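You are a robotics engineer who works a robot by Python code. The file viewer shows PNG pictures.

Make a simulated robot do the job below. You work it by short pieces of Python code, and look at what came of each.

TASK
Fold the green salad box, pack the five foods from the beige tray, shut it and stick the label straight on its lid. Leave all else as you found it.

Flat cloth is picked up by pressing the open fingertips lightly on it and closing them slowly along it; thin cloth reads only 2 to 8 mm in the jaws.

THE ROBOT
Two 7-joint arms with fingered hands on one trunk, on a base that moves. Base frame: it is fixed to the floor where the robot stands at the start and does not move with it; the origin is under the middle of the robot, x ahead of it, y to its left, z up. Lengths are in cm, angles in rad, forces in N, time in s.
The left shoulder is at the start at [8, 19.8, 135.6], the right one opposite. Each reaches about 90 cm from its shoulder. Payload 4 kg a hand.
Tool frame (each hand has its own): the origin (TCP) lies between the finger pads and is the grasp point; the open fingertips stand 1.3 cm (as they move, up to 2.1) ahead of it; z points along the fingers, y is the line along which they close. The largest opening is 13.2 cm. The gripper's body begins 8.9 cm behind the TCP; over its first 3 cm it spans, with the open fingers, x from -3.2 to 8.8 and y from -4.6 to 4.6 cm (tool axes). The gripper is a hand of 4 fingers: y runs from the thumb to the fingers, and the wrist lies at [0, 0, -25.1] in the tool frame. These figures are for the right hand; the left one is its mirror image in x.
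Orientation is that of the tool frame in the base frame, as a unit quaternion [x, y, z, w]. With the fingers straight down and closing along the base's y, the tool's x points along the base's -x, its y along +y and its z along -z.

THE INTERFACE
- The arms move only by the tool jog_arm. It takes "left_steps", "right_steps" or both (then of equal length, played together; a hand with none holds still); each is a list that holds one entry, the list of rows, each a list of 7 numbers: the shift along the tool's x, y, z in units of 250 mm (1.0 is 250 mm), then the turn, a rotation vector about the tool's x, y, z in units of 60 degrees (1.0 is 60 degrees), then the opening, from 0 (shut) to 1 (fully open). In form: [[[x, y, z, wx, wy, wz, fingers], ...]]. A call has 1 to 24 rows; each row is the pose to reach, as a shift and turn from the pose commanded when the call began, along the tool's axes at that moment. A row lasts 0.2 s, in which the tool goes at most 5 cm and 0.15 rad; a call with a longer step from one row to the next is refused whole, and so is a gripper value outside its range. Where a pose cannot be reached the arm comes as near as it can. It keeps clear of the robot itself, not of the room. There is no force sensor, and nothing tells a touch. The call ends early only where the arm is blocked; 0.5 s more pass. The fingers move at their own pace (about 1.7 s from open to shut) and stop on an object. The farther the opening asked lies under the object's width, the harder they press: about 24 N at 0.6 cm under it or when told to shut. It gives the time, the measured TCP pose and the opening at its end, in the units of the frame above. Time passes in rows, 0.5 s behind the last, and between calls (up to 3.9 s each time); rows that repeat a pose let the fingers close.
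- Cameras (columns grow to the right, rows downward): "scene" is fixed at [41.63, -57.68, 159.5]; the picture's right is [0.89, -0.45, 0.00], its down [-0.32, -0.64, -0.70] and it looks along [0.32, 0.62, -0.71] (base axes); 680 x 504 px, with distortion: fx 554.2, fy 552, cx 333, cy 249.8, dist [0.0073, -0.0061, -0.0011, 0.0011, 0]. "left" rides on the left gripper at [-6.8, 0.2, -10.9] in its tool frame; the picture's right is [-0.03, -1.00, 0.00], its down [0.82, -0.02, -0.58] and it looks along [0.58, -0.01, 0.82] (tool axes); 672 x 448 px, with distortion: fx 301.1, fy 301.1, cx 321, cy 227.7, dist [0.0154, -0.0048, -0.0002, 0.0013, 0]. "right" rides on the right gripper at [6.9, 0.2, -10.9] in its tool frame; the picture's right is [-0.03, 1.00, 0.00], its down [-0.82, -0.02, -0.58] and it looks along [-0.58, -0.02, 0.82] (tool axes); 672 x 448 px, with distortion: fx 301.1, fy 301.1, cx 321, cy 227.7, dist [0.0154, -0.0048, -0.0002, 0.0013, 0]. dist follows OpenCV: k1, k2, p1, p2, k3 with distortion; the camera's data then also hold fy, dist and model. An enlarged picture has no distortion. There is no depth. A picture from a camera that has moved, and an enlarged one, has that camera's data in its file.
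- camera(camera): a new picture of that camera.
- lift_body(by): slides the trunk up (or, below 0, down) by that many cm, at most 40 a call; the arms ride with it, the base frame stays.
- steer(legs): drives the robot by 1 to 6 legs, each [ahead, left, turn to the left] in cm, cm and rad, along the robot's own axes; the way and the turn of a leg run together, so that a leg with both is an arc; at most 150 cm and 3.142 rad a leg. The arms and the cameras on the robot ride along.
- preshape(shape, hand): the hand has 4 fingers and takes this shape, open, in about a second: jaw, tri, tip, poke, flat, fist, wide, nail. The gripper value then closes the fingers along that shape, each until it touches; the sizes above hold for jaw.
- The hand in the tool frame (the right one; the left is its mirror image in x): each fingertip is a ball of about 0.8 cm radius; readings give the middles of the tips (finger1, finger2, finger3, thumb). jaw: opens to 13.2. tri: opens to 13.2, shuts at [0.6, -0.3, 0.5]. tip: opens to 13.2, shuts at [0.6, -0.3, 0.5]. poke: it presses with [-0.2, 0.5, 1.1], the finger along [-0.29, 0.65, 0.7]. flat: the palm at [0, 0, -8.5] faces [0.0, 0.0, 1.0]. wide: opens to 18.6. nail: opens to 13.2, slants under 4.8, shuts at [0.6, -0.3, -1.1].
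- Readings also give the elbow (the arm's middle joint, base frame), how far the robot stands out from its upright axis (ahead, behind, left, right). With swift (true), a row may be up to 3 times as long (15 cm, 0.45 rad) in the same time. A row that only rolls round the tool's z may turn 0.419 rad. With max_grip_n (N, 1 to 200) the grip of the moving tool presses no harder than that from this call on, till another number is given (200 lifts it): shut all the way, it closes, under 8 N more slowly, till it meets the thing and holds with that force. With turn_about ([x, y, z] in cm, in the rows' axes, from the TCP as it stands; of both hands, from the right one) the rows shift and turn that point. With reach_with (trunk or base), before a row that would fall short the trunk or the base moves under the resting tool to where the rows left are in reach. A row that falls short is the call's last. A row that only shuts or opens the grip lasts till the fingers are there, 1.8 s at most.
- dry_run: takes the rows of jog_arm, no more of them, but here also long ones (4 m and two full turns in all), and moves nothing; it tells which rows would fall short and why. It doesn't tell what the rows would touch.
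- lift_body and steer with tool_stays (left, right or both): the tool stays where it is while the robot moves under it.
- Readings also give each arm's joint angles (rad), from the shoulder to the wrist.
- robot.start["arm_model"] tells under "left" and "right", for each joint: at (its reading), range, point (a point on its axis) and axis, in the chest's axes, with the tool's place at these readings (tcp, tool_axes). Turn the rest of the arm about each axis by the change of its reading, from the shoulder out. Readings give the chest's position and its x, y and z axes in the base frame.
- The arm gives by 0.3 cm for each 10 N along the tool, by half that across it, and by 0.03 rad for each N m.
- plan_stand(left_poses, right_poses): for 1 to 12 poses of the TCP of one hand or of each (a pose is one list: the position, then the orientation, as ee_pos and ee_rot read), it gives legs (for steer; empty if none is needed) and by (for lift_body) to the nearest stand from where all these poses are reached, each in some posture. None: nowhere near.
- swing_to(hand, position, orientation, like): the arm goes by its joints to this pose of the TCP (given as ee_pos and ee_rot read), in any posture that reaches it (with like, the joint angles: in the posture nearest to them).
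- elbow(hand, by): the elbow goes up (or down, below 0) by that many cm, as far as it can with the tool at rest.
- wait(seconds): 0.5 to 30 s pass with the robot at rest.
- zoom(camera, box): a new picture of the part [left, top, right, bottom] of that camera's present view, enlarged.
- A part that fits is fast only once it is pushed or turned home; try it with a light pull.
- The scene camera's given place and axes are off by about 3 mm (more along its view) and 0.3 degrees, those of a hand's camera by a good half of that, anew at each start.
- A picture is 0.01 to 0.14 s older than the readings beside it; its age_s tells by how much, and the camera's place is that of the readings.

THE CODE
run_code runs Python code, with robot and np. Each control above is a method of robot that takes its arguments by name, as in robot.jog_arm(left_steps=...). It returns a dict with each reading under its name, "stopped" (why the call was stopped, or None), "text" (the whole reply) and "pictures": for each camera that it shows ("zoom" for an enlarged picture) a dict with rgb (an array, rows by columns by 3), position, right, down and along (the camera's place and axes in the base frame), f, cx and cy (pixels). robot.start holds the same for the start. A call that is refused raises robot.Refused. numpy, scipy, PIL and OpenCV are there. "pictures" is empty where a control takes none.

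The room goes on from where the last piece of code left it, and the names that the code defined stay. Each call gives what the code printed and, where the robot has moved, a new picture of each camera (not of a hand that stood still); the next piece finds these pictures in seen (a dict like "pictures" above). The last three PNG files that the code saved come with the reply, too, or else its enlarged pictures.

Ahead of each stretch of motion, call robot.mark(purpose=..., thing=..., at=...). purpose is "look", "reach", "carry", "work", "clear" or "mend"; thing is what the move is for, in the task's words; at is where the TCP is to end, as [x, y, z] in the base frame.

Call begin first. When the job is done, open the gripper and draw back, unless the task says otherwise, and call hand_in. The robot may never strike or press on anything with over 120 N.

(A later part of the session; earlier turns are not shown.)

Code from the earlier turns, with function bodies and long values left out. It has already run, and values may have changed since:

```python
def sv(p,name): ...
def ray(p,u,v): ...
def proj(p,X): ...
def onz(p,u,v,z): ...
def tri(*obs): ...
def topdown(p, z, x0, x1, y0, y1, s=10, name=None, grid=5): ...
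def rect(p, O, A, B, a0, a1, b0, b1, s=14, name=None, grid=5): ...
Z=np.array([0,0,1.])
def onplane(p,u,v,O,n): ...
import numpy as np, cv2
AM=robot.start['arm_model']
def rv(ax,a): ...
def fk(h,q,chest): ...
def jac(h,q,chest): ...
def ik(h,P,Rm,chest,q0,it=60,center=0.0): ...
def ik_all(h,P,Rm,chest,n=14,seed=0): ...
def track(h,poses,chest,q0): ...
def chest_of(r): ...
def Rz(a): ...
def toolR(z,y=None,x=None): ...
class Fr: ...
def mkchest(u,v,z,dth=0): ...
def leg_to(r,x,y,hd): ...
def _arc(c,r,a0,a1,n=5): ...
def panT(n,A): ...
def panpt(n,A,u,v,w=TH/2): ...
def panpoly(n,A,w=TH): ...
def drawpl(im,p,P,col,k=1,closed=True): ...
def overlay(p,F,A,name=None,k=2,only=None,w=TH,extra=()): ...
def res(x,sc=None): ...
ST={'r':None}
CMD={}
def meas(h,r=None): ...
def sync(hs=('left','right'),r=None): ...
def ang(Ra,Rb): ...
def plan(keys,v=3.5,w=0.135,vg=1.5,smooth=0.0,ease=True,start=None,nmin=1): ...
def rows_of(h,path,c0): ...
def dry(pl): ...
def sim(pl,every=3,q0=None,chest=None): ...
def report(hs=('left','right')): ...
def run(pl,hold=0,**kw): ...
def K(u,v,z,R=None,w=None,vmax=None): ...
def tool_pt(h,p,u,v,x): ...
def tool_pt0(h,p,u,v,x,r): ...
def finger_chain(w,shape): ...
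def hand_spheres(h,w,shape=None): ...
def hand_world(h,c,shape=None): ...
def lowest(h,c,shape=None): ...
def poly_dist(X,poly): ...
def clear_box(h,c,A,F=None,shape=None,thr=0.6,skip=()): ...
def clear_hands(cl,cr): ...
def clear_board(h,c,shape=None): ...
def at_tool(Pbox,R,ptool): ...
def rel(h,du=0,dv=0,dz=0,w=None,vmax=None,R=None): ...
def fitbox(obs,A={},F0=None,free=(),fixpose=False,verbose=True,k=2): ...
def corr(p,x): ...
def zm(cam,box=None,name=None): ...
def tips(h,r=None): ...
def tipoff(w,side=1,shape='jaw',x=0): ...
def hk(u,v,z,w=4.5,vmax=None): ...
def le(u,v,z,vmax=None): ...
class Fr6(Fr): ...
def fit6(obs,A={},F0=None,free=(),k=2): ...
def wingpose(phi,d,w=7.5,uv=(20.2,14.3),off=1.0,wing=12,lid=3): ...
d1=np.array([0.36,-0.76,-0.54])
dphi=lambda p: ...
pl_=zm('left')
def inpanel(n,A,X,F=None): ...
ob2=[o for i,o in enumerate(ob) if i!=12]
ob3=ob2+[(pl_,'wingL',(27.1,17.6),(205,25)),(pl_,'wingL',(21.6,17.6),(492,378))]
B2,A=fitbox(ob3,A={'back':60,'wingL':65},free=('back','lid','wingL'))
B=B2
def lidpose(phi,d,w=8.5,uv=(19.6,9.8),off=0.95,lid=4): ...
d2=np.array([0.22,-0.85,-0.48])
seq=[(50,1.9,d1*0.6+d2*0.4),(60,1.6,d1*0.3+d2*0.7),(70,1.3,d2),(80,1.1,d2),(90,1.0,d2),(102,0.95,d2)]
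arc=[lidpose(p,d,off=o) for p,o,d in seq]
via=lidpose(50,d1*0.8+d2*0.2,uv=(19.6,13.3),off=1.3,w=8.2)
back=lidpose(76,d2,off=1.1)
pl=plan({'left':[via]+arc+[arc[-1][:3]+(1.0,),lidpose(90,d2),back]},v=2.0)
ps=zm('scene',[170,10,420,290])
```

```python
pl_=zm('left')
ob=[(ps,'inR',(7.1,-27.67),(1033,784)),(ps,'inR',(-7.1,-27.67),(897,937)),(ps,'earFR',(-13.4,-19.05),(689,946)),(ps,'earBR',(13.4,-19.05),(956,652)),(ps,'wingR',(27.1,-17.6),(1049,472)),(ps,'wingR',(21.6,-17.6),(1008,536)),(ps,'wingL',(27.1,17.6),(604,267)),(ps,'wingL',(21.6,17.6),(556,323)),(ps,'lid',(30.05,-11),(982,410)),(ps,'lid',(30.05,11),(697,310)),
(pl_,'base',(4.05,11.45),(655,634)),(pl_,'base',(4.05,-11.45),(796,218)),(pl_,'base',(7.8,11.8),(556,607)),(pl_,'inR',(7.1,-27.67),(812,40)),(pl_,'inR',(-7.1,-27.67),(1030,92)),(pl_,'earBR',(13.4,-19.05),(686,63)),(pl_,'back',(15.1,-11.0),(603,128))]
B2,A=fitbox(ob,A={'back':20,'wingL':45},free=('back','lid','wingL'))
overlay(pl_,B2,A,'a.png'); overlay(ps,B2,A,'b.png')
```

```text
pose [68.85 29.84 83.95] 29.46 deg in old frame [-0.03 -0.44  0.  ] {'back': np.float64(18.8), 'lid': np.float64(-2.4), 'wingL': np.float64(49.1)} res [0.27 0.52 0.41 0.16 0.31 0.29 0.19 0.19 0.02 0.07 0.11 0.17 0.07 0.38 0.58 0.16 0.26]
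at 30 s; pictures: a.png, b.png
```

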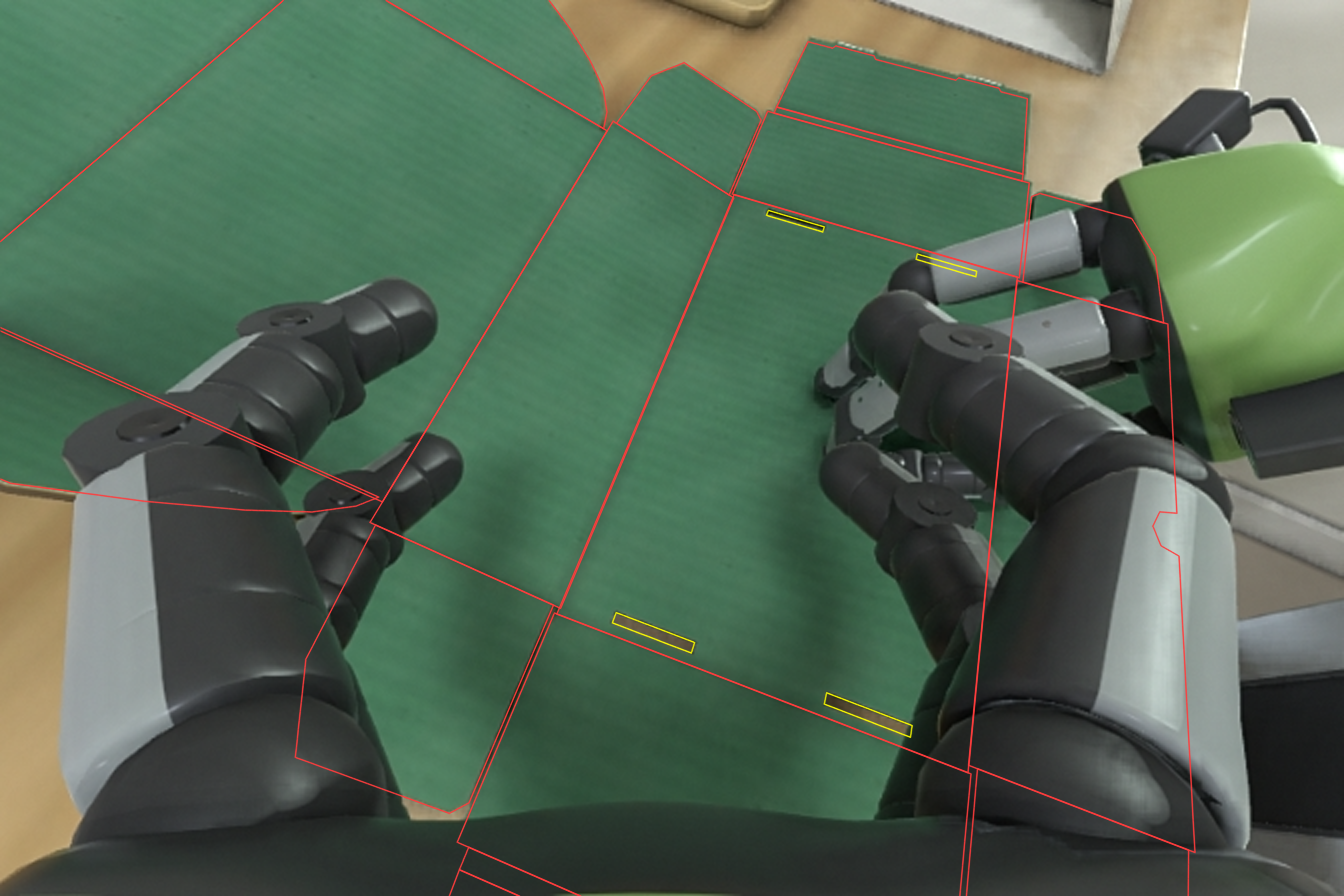

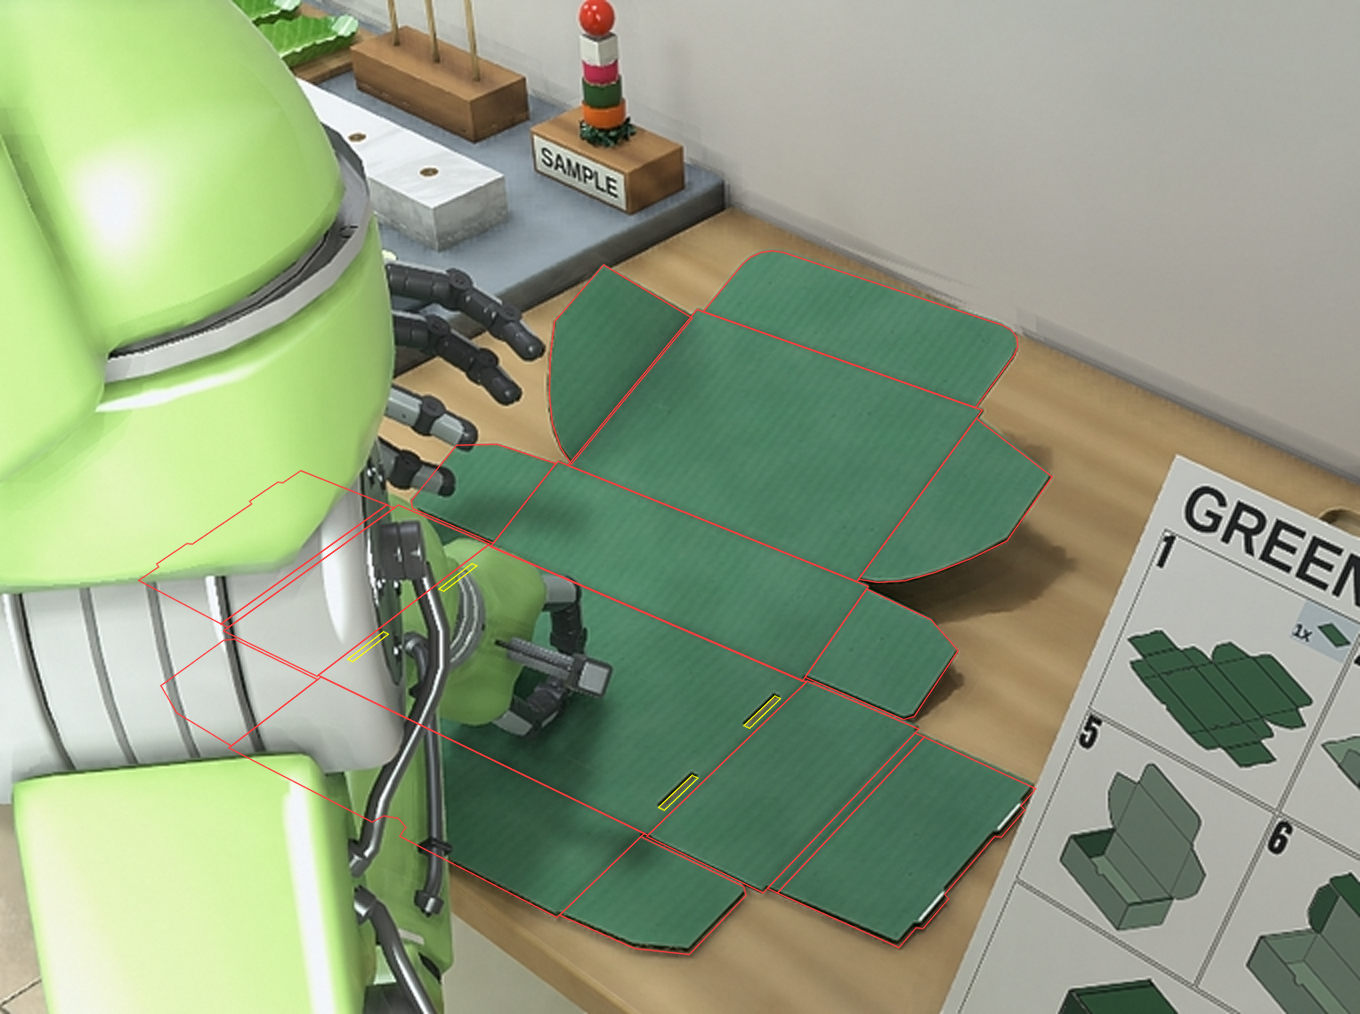

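```python
B=B2; A0=dict(A)
sync(('left',))
d3=np.array([0.27,-0.87,-0.40])
def lp(phi,uv,off,w=10.0,d=d3,lid=0): return lidpose(phi,d,w=w,uv=uv,off=off,lid=lid)
entry=[(B.p(8,17,15),CMD['left'][1],9.0),lp(30,(20.5,21),1.0),lp(19,(20.5,19),2.0),lp(19,(20.5,8.6),2.1)]
ple=plan({'left':entry},v=3,smooth=0.4); q1=sim(ple,3)
for c in ple['left']: print(clear_box('left',c,A0),round(lowest('left',c)[0],1),clear_hands(c,CMD['right'])[0],'|',end=' ')
print()
seq=[(30,1.9),(45,1.6),(60,1.3),(75,1.1),(90,1.0),(105,0.95),(120,0.95)]
dd=lambda p: d3+(np.array([0.22,-0.87,-0.44])-d3)*np.clip((p-30)/60,0,1)
arc=[lp(p,(20.5,8.6),o,d=dd(p),lid=4) for p,o in seq]
for (p,o),c in zip(seq,arc): 
    AA={'back':p,'lid':4,'wingL':49}; print(p,clear_box('left',c,AA),clear_hands(c,CMD['right']),clear_box('right',meas('right')+(0,),AA,skip=('base','front'),thr=2))
sim(plan({'left':arc},start={'left':entry[-1]}),4,q0=q1)
print(B.inv(meas('right')[0]))
```

```text
left 16 rows; max err 1.50 cm 0.093 rad
   0 [ 0.26  0.18  0.73  0.91  1.86 -2.16  0.99] 0.00 elbow [-29.  21.  20.]
   3 [ 0.35  0.42  0.67  0.67  1.92 -2.25  1.04] 0.00 elbow [-25.  24.  24.]
   6 [ 0.34  0.7   0.44  0.42  1.83 -2.11  1.19] 0.00 elbow [-21.  26.  28.]
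   9 [ 0.32  1.1  -0.04  0.28  1.74 -1.91  1.29] 0.56 elbow [-18.  27.  32.]
   12 [ 0.23  1.06 -0.04  0.28  1.68 -1.72  1.47] 1.27 elbow [-17.  25.  30.]
   15 [ 0.12  1.05 -0.04  0.28  1.68 -1.64  1.47] 0.50 elbow [-16.  21.  30.]
{} 9.8 6.6 | {} 10.8 9.5 | {} 11.8 12.3 | {} 11.2 13.3 | {} 9.9 13.6 | {} 8.7 14.1 | {} 7.5 14.7 | {} 6.3 15.5 | {} 5.3 16.5 | {} 4.2 17.6 | {} 2.7 18.3 | {} 1.2 18.7 | {} 0.9 17.6 | {} 0.9 16.5 | {'lid': (0.34, 'mid+'), 'wingL': (0.34, 'mid+')} 0.8 15.8 | {'lid': (-0.33, 'mid+'), 'wingL': (-0.69, 'prox+')} 0.8 15.5 | 
30 {'lid': (-0.2, 'mid+'), 'wingL': (-0.95, 'prox+')} (12.4, 'mid-', 'prox-') {}
45 {'lid': (-0.57, 'mid+'), 'wingL': (-1.22, 'prox+')} (9.0, 'tip-', 'prox-') {}
60 {'lid': (-0.82, 'mid+'), 'wingL': (-1.17, 'prox+')} (5.8, 'tip-', 'prox-') {}
75 {'lid': (-0.76, 'mid+'), 'wingL': (-0.93, 'prox+')} (3.8, 'tip-', 'prox-') {}
90 {'lid': (-0.42, 'mid+'), 'wingL': (-0.41, 'mid+')} (3.8, 'tip-', 'palm') {}
105 {'lid': (-0.04, 'mid+'), 'wingL': (-0.04, 'palm')} (3.7, 'tip-', 'palm') {}
120 {'lid': (0.15, 'tip+'), 'wingL': (0.34, 'dist+')} (5.6, 'tip-', 'palm') {'lid': (1.64, 'prox-')}
left 15 rows; max err 0.32 cm 0.007 rad
   0 [ 0.12  1.1  -0.18  0.4   1.69 -1.69  1.45] 0.32 elbow [-16.  21.  29.]
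   4 [ 0.14  0.66  0.09  0.97  1.79 -1.97  1.4 ] 0.00 elbow [-23.  20.  21.]
   8 [ 0.2   0.4   0.21  1.29  1.94 -2.19  1.15] 0.00 elbow [-28.  20.  17.]
   12 [ 0.28  0.18  0.25  1.51  2.07 -2.37  0.74] 0.00 elbow [-34.  19.  14.]
   14 [ 0.31  0.12  0.23  1.56  2.1  -2.4   0.52] 0.00 elbow [-36.  19.  13.]
[-0.89  0.74  1.87]
at 30 s; pictures: none, as the robot has not moved
```

```python
ch=chest_of(ST['r']); SH=lambda h,ch: ch[0]+ch[1]@np.array(AM[h]['point'][1])
def wd(h,c,ch=None): 
    ch=ch or chest_of(ST['r']); return np.linalg.norm(c[0]-25.1*c[1][:,2]-SH(h,ch))
print(B.inv(SH('left',ch)),[round(wd('left',c),1) for c in entry])
def minclear(h,c,A,skip=()):
    o=clear_box(h,c,A,thr=9,skip=skip); n=min(o,key=lambda k:o[k][0]); return o[n][0],n,o[n][1]
for du in (0.35,0.45,0.55):
  for dz in (0.3,0.4):
    for u0 in (19.5,21,22.5):
        d=np.array([du,-np.sqrt(1-du*du-dz*dz),-dz]); c=lp(19,(u0,9.0),1.7,d=d,w=9.5)
        print(du,dz,u0,round(wd('left',c),1),round(lowest('left',c)[0],1),clear_box('left',c,A0,thr=0.5))
```

```text
[-46.11  13.92  44.2 ] [np.float64(55.7), np.float64(66.5), np.float64(68.8), np.float64(65.8)]
0.35 0.3 19.5 64.6 0.9 {'lid': (-0.11, 'mid+'), 'earBL': (0.26, 'prox+'), 'wingL': (-0.11, 'mid+')}
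0.35 0.3 21 65.7 1.4 {'lid': (-0.16, 'mid+'), 'wingL': (-0.16, 'mid+')}
0.35 0.3 22.5 66.7 1.9 {'lid': (-0.2, 'mid+'), 'wingL': (-0.2, 'mid+')}
0.35 0.4 19.5 63.4 0.9 {'lid': (-0.36, 'mid+'), 'wingL': (-0.39, 'mid+')}
0.35 0.4 21 64.4 1.4 {'lid': (-0.39, 'mid+'), 'wingL': (-0.44, 'mid+')}
0.35 0.4 22.5 65.5 1.9 {'lid': (-0.43, 'mid+'), 'wingL': (-0.68, 'prox+')}
0.45 0.3 19.5 62.4 0.9 {'back': (0.11, 'mid+'), 'lid': (-0.43, 'mid+'), 'earBL': (-0.28, 'prox+'), 'wingL': (-0.43, 'mid+')}
0.45 0.3 21 63.4 1.4 {'lid': (-0.48, 'mid+'), 'wingL': (-0.48, 'mid+')}
0.45 0.3 22.5 64.4 1.9 {'lid': (-0.54, 'mid+'), 'wingL': (-0.54, 'mid+')}
0.45 0.4 19.5 61.2 0.9 {'back': (0.16, 'mid+'), 'lid': (-0.74, 'mid+'), 'earBL': (0.07, 'prox+'), 'wingL': (-0.74, 'mid+')}
0.45 0.4 21 62.2 1.4 {'lid': (-0.78, 'mid+'), 'wingL': (-0.79, 'mid+')}
0.45 0.4 22.5 63.3 1.9 {'lid': (-0.8, 'mid+'), 'wingL': (-1.14, 'prox+')}
0.55 0.3 19.5 60.2 0.9 {'back': (-0.44, 'mid+'), 'lid': (-0.67, 'mid+'), 'earBL': (-0.71, 'prox+'), 'wingL': (-0.67, 'mid+')}
0.55 0.3 21 61.2 1.4 {'lid': (-0.74, 'mid+'), 'wingL': (-0.74, 'mid+')}
0.55 0.3 22.5 62.2 1.9 {'lid': (-0.81, 'mid+'), 'wingL': (-1.03, 'prox+')}
0.55 0.4 19.5 59.0 0.9 {'back': (-0.26, 'mid+'), 'lid': (-1.03, 'mid+'), 'earBL': (-0.18, 'prox+'), 'wingL': (-0.98, 'mid+')}
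0.55 0.4 21 60.0 1.4 {'lid': (-1.09, 'mid+'), 'wingL': (-1.12, 'prox+')}
0.55 0.4 22.5 61.1 1.9 {'lid': (-1.14, 'mid+'), 'wingL': (-1.29, 'prox+')}
at 30 s; pictures: none, as the robot has not moved
```

```python
d3=np.array([0.5,-0.79,-0.35]); d4=np.array([0.25,-0.85,-0.46])
def lidc(phi,d,u0=20.3,vv=11.0,extra=0.0,w=9.5,lid=4,wing=49):
    AA={'back':phi,'lid':lid,'wingL':wing}; n=panT('lid',AA)[0]@Z; R=B.r(d,y=-n)
    dip=finger_chain(w,'jaw')[2]; ct=np.array([0,dip[0]-1.0,dip[1]])
    P=at_tool(panpt('lid',AA,u0,vv,-0.5),R,ct)
    if vv<12:
        for _ in range(3):
            o=clear_box('left',(P,R,w),AA,thr=9); P=P+B.R@n*o['lid'][0]
    return (P-B.R@n*extra,R,w)
c_in=lidc(18.8,d3,lid=-2.4,extra=0.35); 
c_out=(c_in[0]+B.R@np.array([-1.0,7.0,0.3]),c_in[1],9.5)
c_up=(c_in[0]+B.R@np.array([-4.0,10.0,6]),c_in[1],9.5)
entry=[(B.p(7.5,16,14),CMD['left'][1],9.5),c_up,c_out,c_in+(2.0,)]
ple=plan({'left':entry},v=3,smooth=0.4); q1=sim(ple,4)
for c in ple['left']: print(clear_box('left',c,A0),round(lowest('left',c)[0],1),round(wd('left',c),1),'|',end=' ')
print()
dd=lambda p: d3+(d4-d3)*np.clip((p-25)/70,0,1)
phis=[25,35,45,60,75,90,105,122]
arc=[lidc(p,dd(p)) for p in phis]
for p,c in zip(phis,arc): 
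    AA={'back':p,'lid':4,'wingL':49}; print(p,clear_box('left',c,AA),clear_hands(c,CMD['right']),clear_box('right',meas('right')+(0,),AA,skip=('base','front'),thr=2),inpanel('lid',AA,c[0]+np.array([tipoff(9.5,x=s) for s in (-1.8,1.8)])@c[1].T).ravel())
sim(plan({'left':arc},start={'left':c_in}),4,q0=q1)
```

```text
left 20 rows; max err 0.00 cm 0.000 rad
   0 [ 0.26  0.18  0.73  0.91  1.86 -2.16  0.99] 0.00 elbow [-29.  21.  20.]
   4 [ 0.34  0.37  0.68  0.67  1.89 -2.16  1.14] 0.00 elbow [-26.  24.  23.]
   8 [ 0.34  0.45  0.64  0.54  1.84 -1.96  1.46] 0.00 elbow [-25.  24.  24.]
   12 [ 0.32  0.5   0.61  0.45  1.76 -1.76  1.83] 0.00 elbow [-24.  24.  25.]
   16 [ 0.21  0.74  0.24  0.39  1.7  -1.53  1.63] 0.00 elbow [-20.  23.  25.]
   19 [ 0.12  0.68  0.26  0.47  1.66 -1.44  1.67] 0.00 elbow [-21.  20.  24.]
{} 9.6 52.8 | {} 10.5 54.1 | {} 11.0 55.3 | {} 10.4 56.1 | {} 9.7 56.7 | {} 9.1 57.3 | {} 8.5 57.8 | {} 8.0 58.3 | {} 7.5 58.7 | {} 7.2 59.0 | {} 6.8 59.3 | {} 6.6 59.5 | {} 6.4 59.7 | {} 5.0 60.7 | {} 2.7 62.2 | {} 0.9 63.3 | {} 0.6 63.2 | {} 0.5 62.9 | {} 0.5 62.7 | {'lid': (0.3, 'mid+'), 'wingL': (0.14, 'prox+')} 0.4 62.7 | 
25 {'lid': (0.01, 'mid+'), 'wingL': (-0.08, 'prox+')} (14.5, 'prox-', 'prox-') {} [22.48 10.16 -2.12 19.08  9.01 -2.12]
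35 {'lid': (0.0, 'mid+'), 'wingL': (-0.66, 'prox+')} (12.2, 'prox-', 'prox-') {} [22.31  9.88 -2.04 18.75  9.3  -2.04]
45 {'lid': (0.0, 'mid+'), 'wingL': (-0.97, 'prox+')} (9.7, 'mid-', 'prox-') {} [22.09  9.56 -1.92 18.49  9.59 -1.92]
60 {'lid': (-0.0, 'mid+'), 'wingL': (-0.88, 'prox+')} (5.9, 'tip-', 'prox-') {} [21.68  9.06 -1.92 18.18  9.91 -1.92]
75 {'lid': (0.0, 'mid+'), 'wingL': (-0.66, 'prox+')} (3.4, 'tip-', 'prox-') {} [21.24  8.64 -1.82 17.94 10.07 -1.82]
90 {'lid': (0.0, 'mid+'), 'wingL': (-0.06, 'cam')} (3.4, 'tip-', 'prox-') {} [20.88  8.34 -1.4  17.73 10.09 -1.4 ]
105 {'lid': (-0.0, 'mid+'), 'wingL': (-0.0, 'mid+')} (4.1, 'tip-', 'prox-') {} [20.69  8.17 -0.92 17.61 10.04 -0.92]
122 {'lid': (-0.0, 'tip+'), 'wingL': (0.13, 'dist+')} (5.5, 'tip+', 'prox-') {'lid': (1.26, 'prox-')} [20.62  8.07 -0.8  17.55  9.95 -0.8 ]
left 17 rows; max err 0.00 cm 0.000 rad
   0 [ 0.12  0.62  0.3   0.53  1.65 -1.46  1.65] 0.00 elbow [-21.  20.  23.]
   4 [ 0.14  0.38  0.48  0.83  1.65 -1.66  1.42] 0.00 elbow [-26.  19.  20.]
   8 [ 0.17  0.24  0.55  1.02  1.74 -1.89  1.11] 0.00 elbow [-29.  19.  19.]
   12 [ 0.24  0.1   0.61  1.17  1.89 -2.18  0.78] 0.00 elbow [-32.  19.  17.]
   16 [ 0.31 -0.06  0.58  1.3   1.97 -2.29  0.32] 0.00 elbow [-37.  18.  15.]
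at 30 s; pictures: none, as the robot has not moved
```

```python
robot.mark(purpose='mend',thing='fold the box: get behind the lid again after it slipped',at=c_in[0].tolist())
r=run(ple)
overlay(r['pictures']['left'],B,A0,'a.png')
```

```text
["left joints allow a turn about the tool's z of: [4.712, -1.396]"]
left box [20.73  7.7   6.91] meas-cmd [0.13 0.18 0.05] rot [ 0.56 -0.3   0.07] w 9.27 q [ 0.12  0.64  0.38  0.36  1.66 -1.43  1.63]
right box [-0.88  0.75  1.87] meas-cmd [-0.02 -0.11  0.52] rot [-0.21 -0.14  0.16] w 0.0 q [-0.62 -0.55  0.96  1.42  2.41  1.35  0.22]
t 35.1 chest [27.23, -1.16, 128.12] stopped None
Traceback (most recent call last):
  File "code42", line 4, in <module>
    overlay(r['pictures']['left'],B,A0,'a.png')
            ~~~~~~~~~~~~~^^^^^^^^
KeyError: 'left'
at 35 s; pictures: scene, left
```

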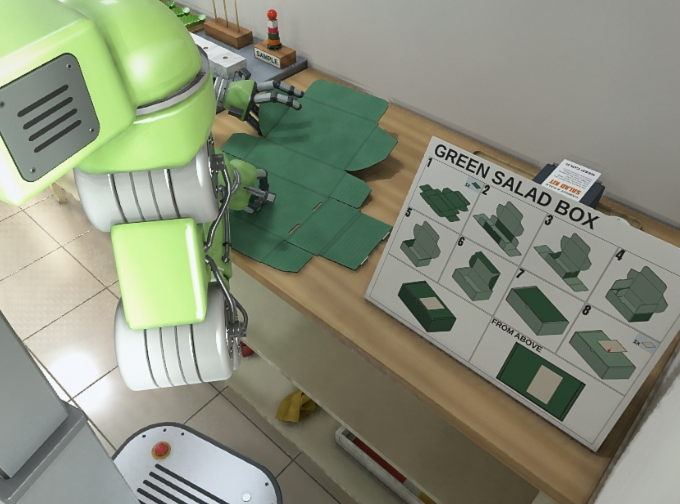

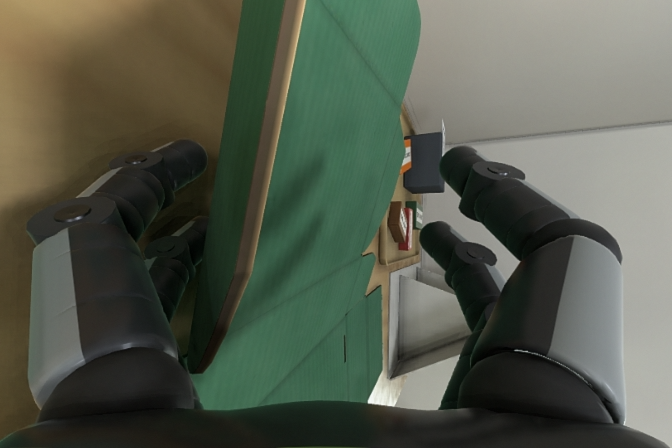

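```python
overlay(zm('left'),B,A0,'a.png'); ptray1=zm('left',[350,105,480,275],'b.png'); overlay(zm('scene',[200,60,330,160]),B,A0,'c.png',k=1)
```

```text
at 35 s; pictures: a.png, b.png, c.png
```

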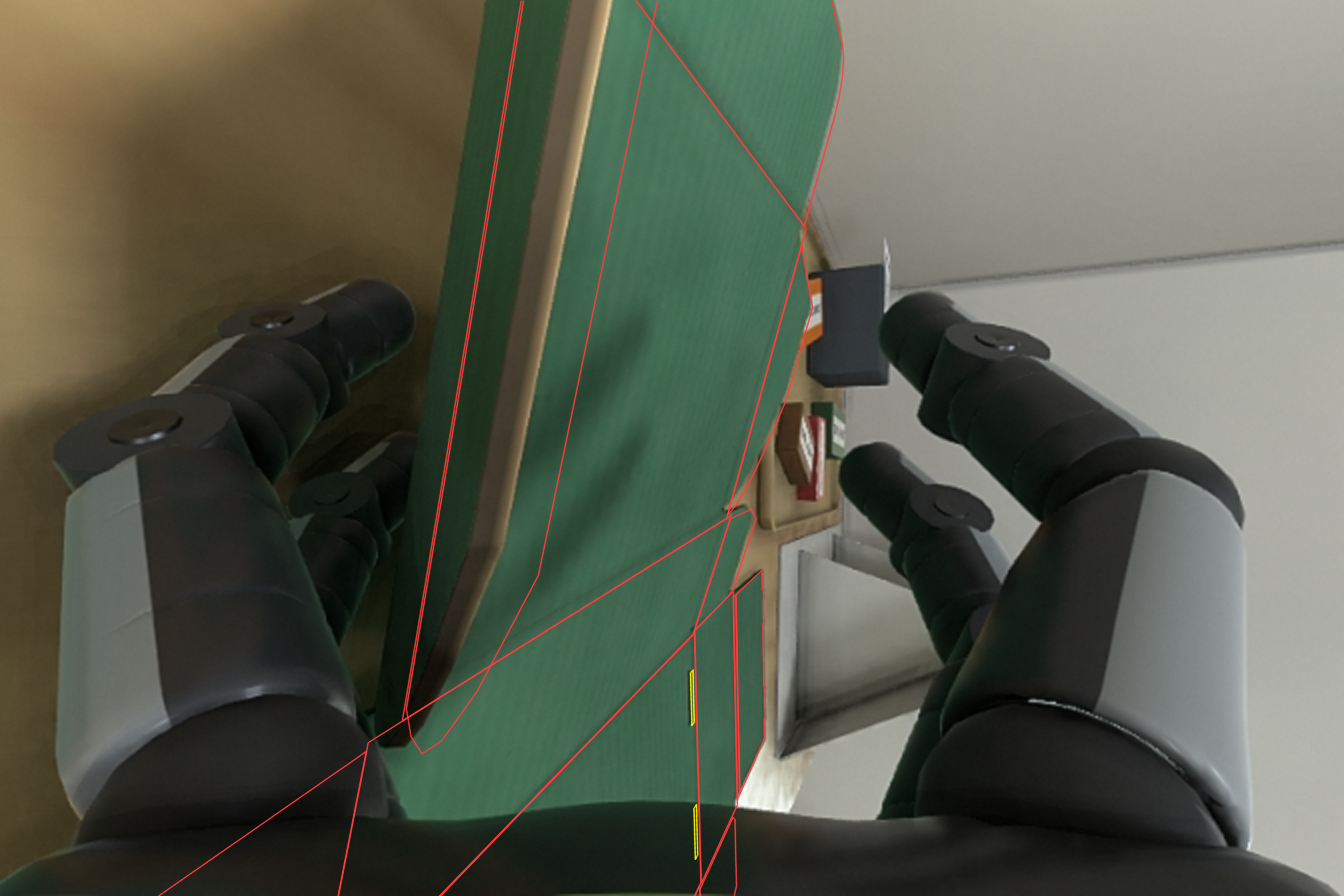

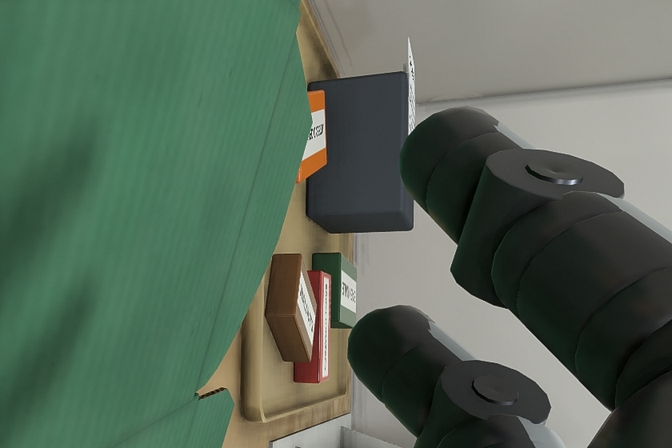

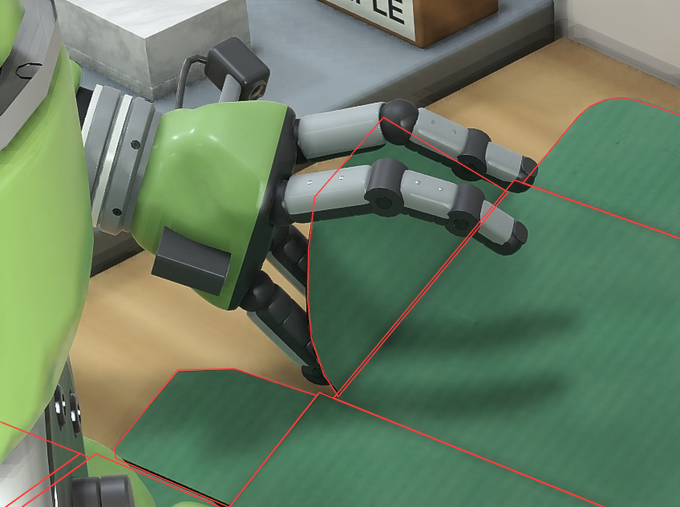

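```python
robot.mark(purpose='work',thing='fold the box: raise the back wall and crease it',at=arc[-1][0].tolist())
r=run(plan({'left':arc},v=2.0))
ps=zm('scene',[170,10,420,290]); overlay(ps,B,{'back':122,'lid':4,'wingL':49},'a.png'); pl_=zm('left'); overlay(pl_,B,{'back':122,'lid':4,'wingL':49},'b.png')
```

```text
["left joints allow a turn about the tool's z of: [3.316, -3.142]"]
left box [-2.65  9.61  7.45] meas-cmd [-0.06 -0.15  0.07] rot [0.38 0.05 0.02] w 9.42 q [ 0.31 -0.12  0.71  1.22  1.94 -2.27  0.29]
right box [-0.87  0.73  1.87] meas-cmd [-0.01 -0.13  0.52] rot [-0.33 -0.08  0.01] w 0.0 q [-0.61 -0.56  0.99  1.39  2.41  1.34  0.22]
t 39.0 chest [27.2, -1.27, 127.94] stopped None
at 39 s; pictures: scene, left, a.png, b.png
```

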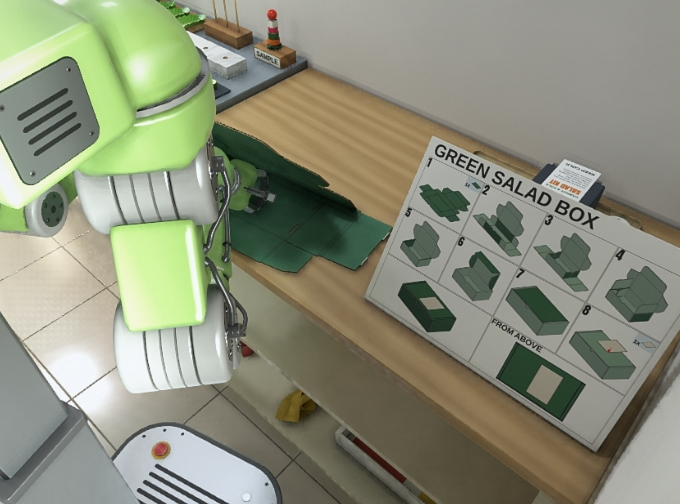

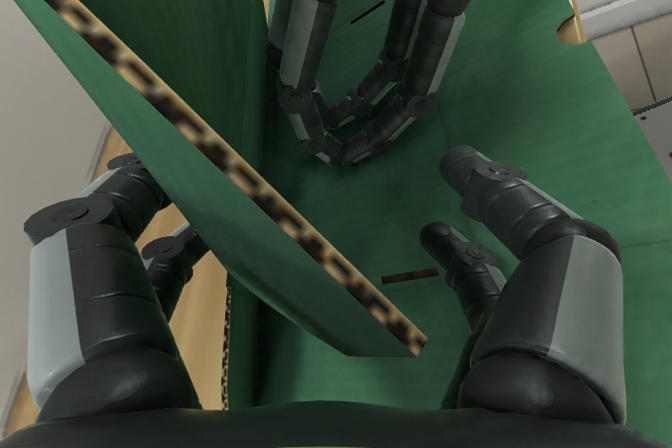

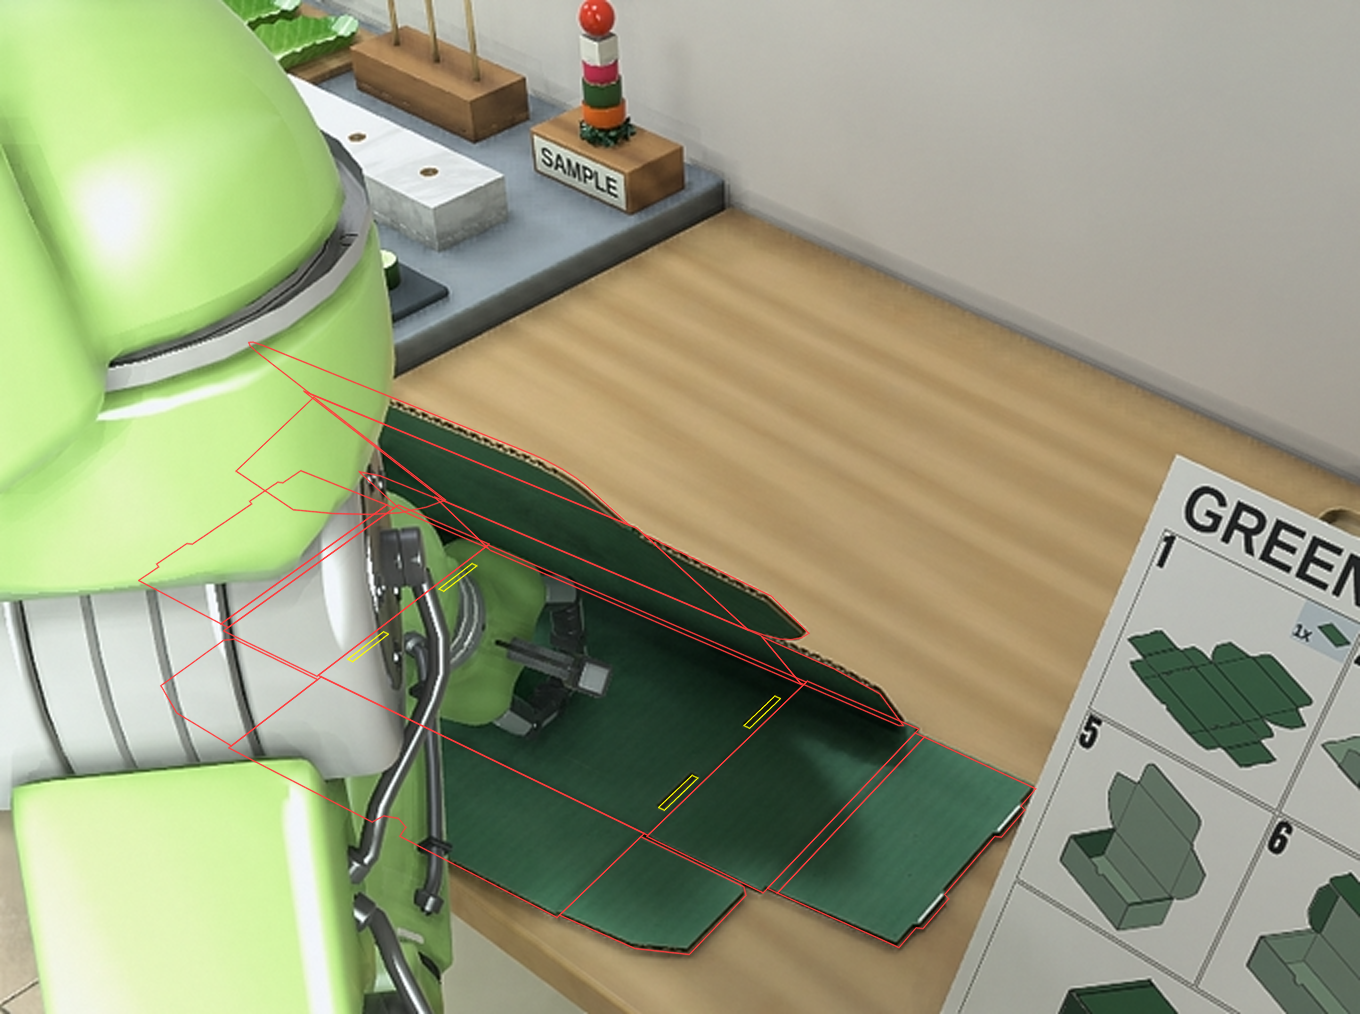

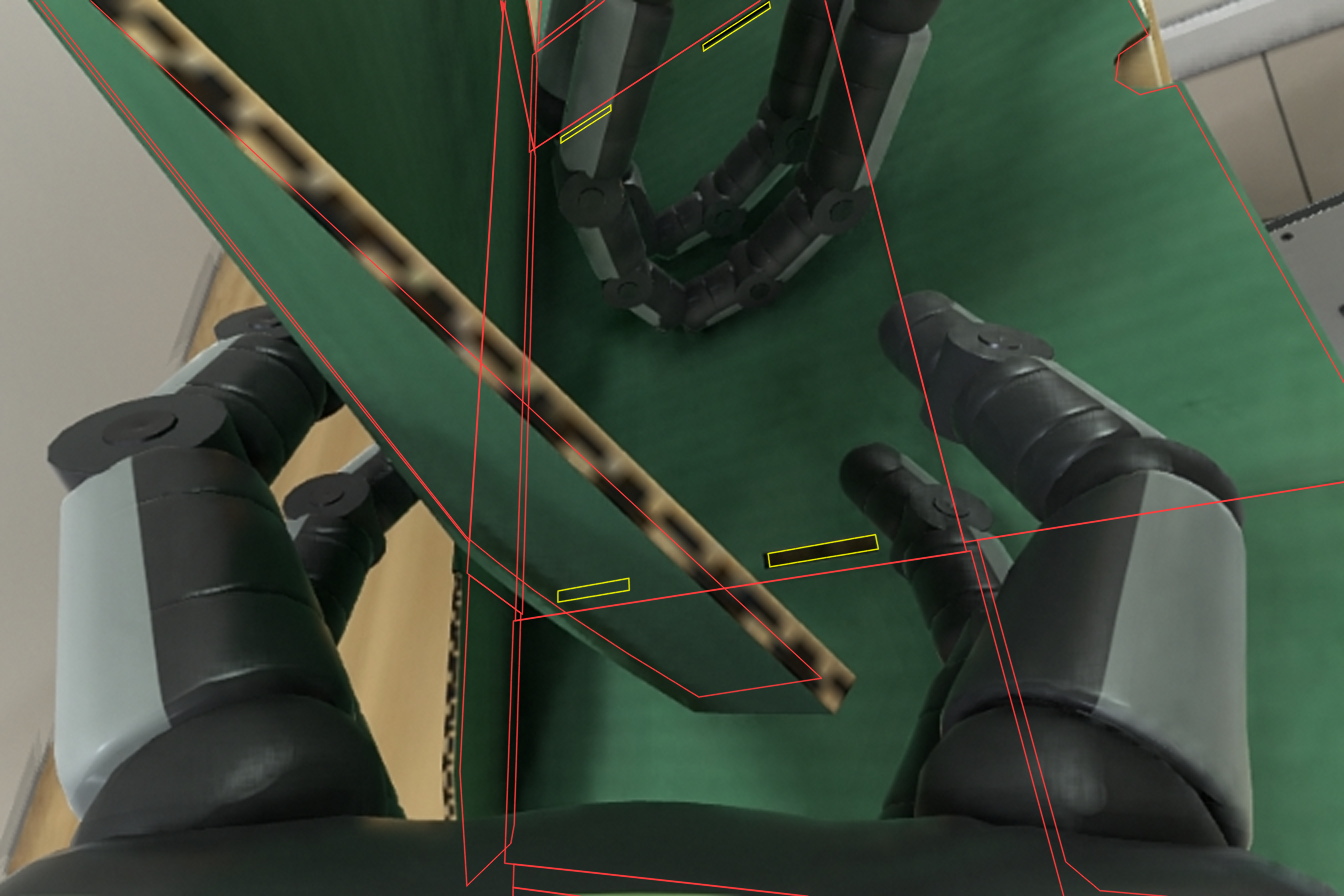

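```python
r=run(plan({'left':[lidc(p,dd(p),lid=2) for p in (110,95,80)]},v=2.0))
ps=zm('scene',[170,10,420,290]); overlay(ps,B,{'back':80,'lid':2,'wingL':49},'a.png'); pl_=zm('left'); overlay(pl_,B,{'back':80,'lid':2,'wingL':49},'b.png')
```

```text
["left joints allow a turn about the tool's z of: [4.014, -2.443]"]
left box [ 6.18  7.8  11.54] meas-cmd [ 0.13 -0.11 -0.15] rot [ 0.2   0.09 -0.03] w 9.41 q [ 0.2   0.08  0.77  0.97  1.8  -2.04  0.89]
right box [-0.87  0.73  1.87] meas-cmd [-0.01 -0.13  0.52] rot [-0.33 -0.08  0.01] w 0.0 q [-0.61 -0.56  0.99  1.39  2.41  1.34  0.22]
t 40.9 chest [27.23, -1.25, 127.93] stopped None
at 41 s; pictures: scene, left, a.png, b.png
```

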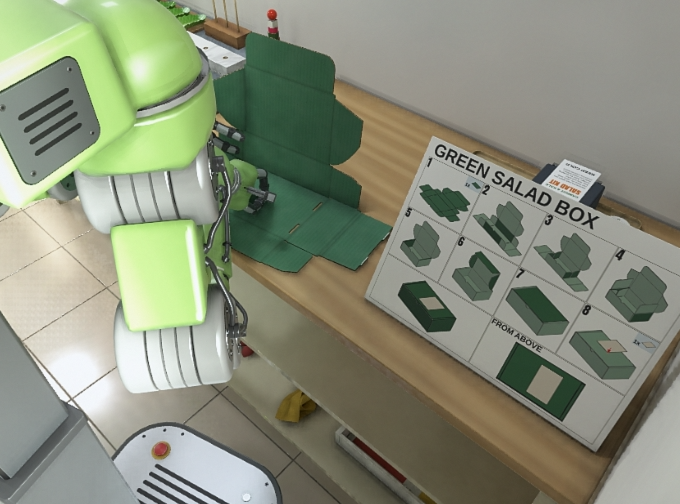

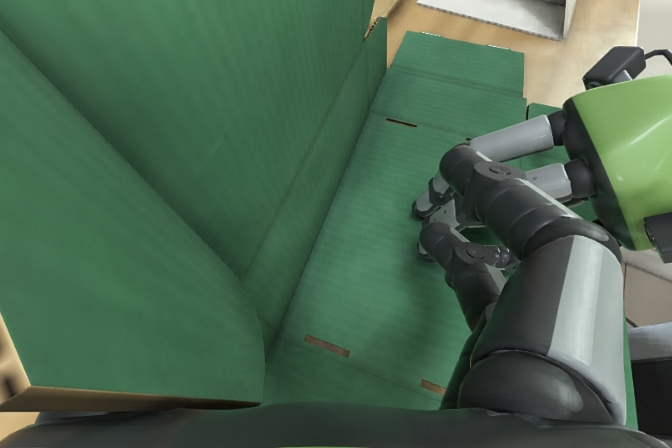

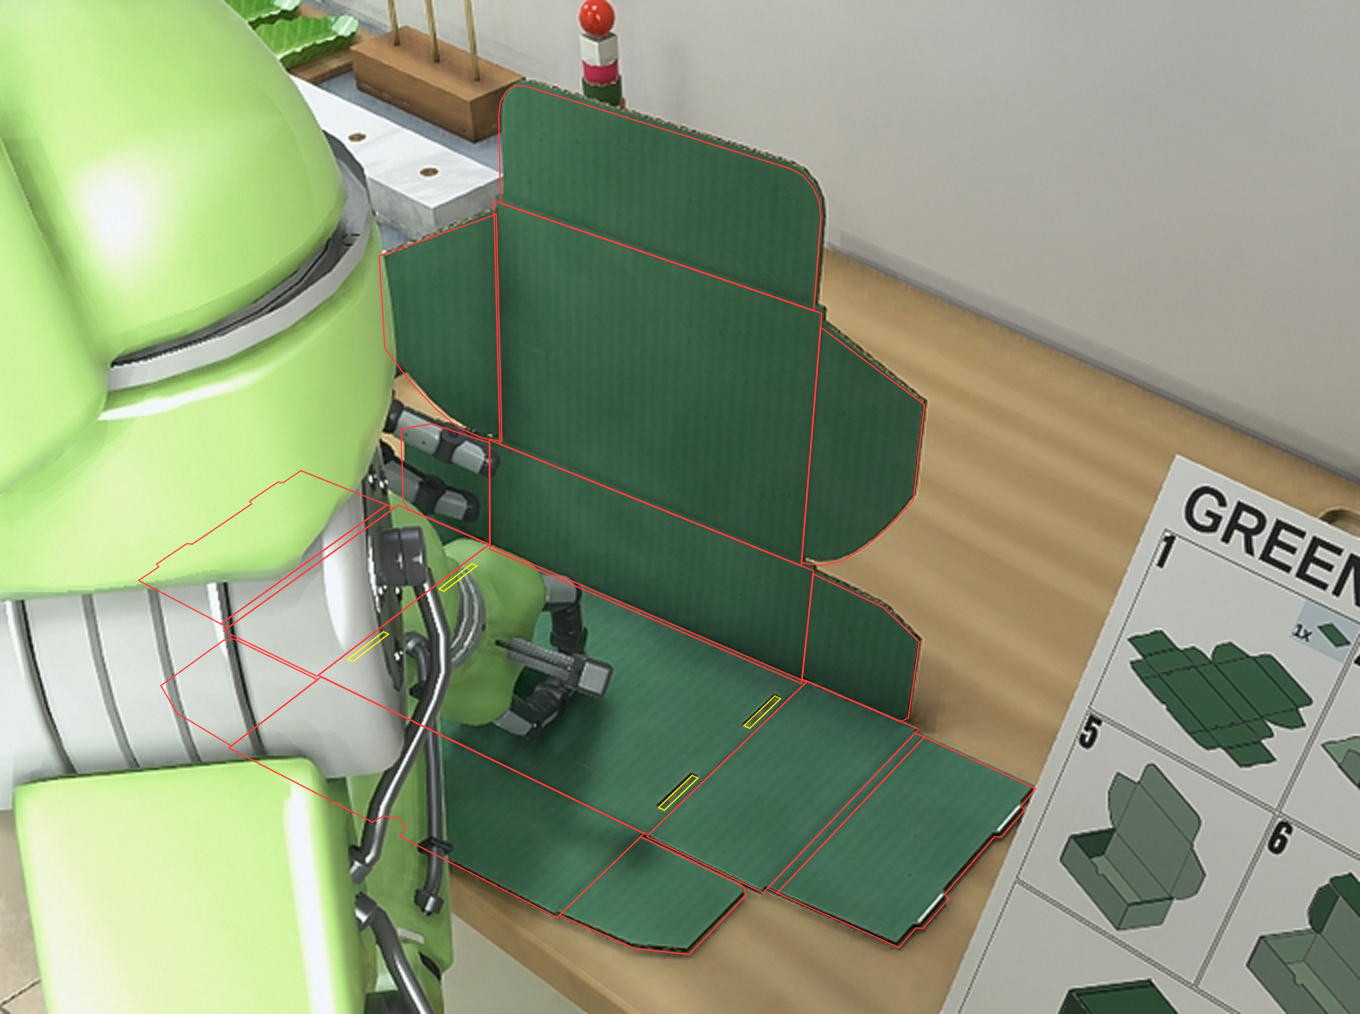

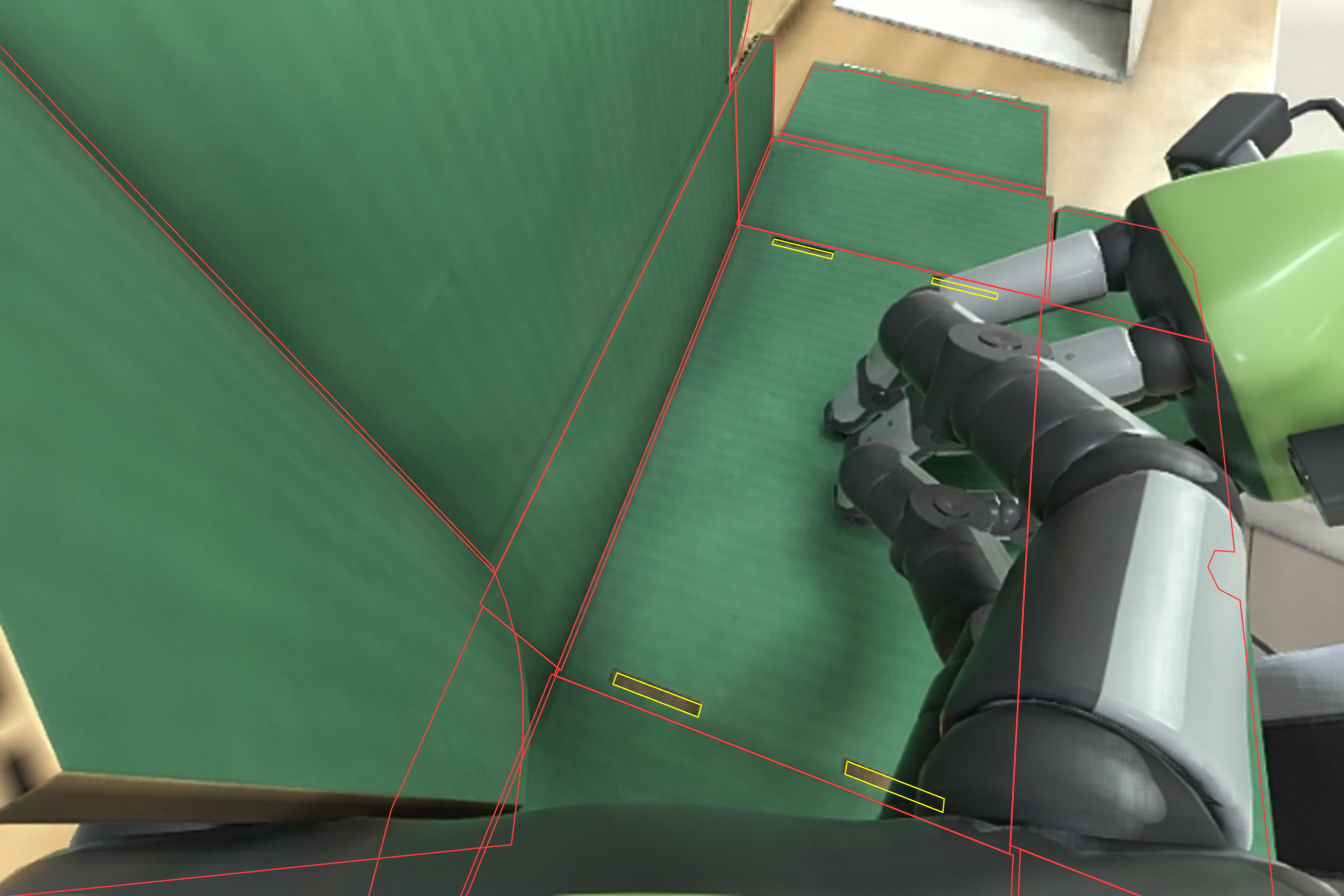

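```python
r=run(plan({'left':[lidc(p,dd(p),lid=0) for p in (70,57)]},v=2.0))
ps=zm('scene',[170,10,420,290]); overlay(ps,B,{'back':66,'lid':0,'wingL':49},'a.png')
```

```text
["left joints allow a turn about the tool's z of: [4.363, -1.92]"]
left box [11.9   6.78 11.84] meas-cmd [ 0.05 -0.15  0.08] rot [ 0.32 -0.03  0.17] w 9.41 q [ 0.15  0.21  0.73  0.8   1.69 -1.8   1.22]
right box [-0.87  0.73  1.88] meas-cmd [-0.01 -0.13  0.53] rot [-0.36 -0.11  0.11] w 0.0 q [-0.61 -0.56  0.99  1.4   2.41  1.34  0.22]
t 42.5 chest [27.25, -1.23, 127.94] stopped None
at 43 s; pictures: scene, left, a.png
```

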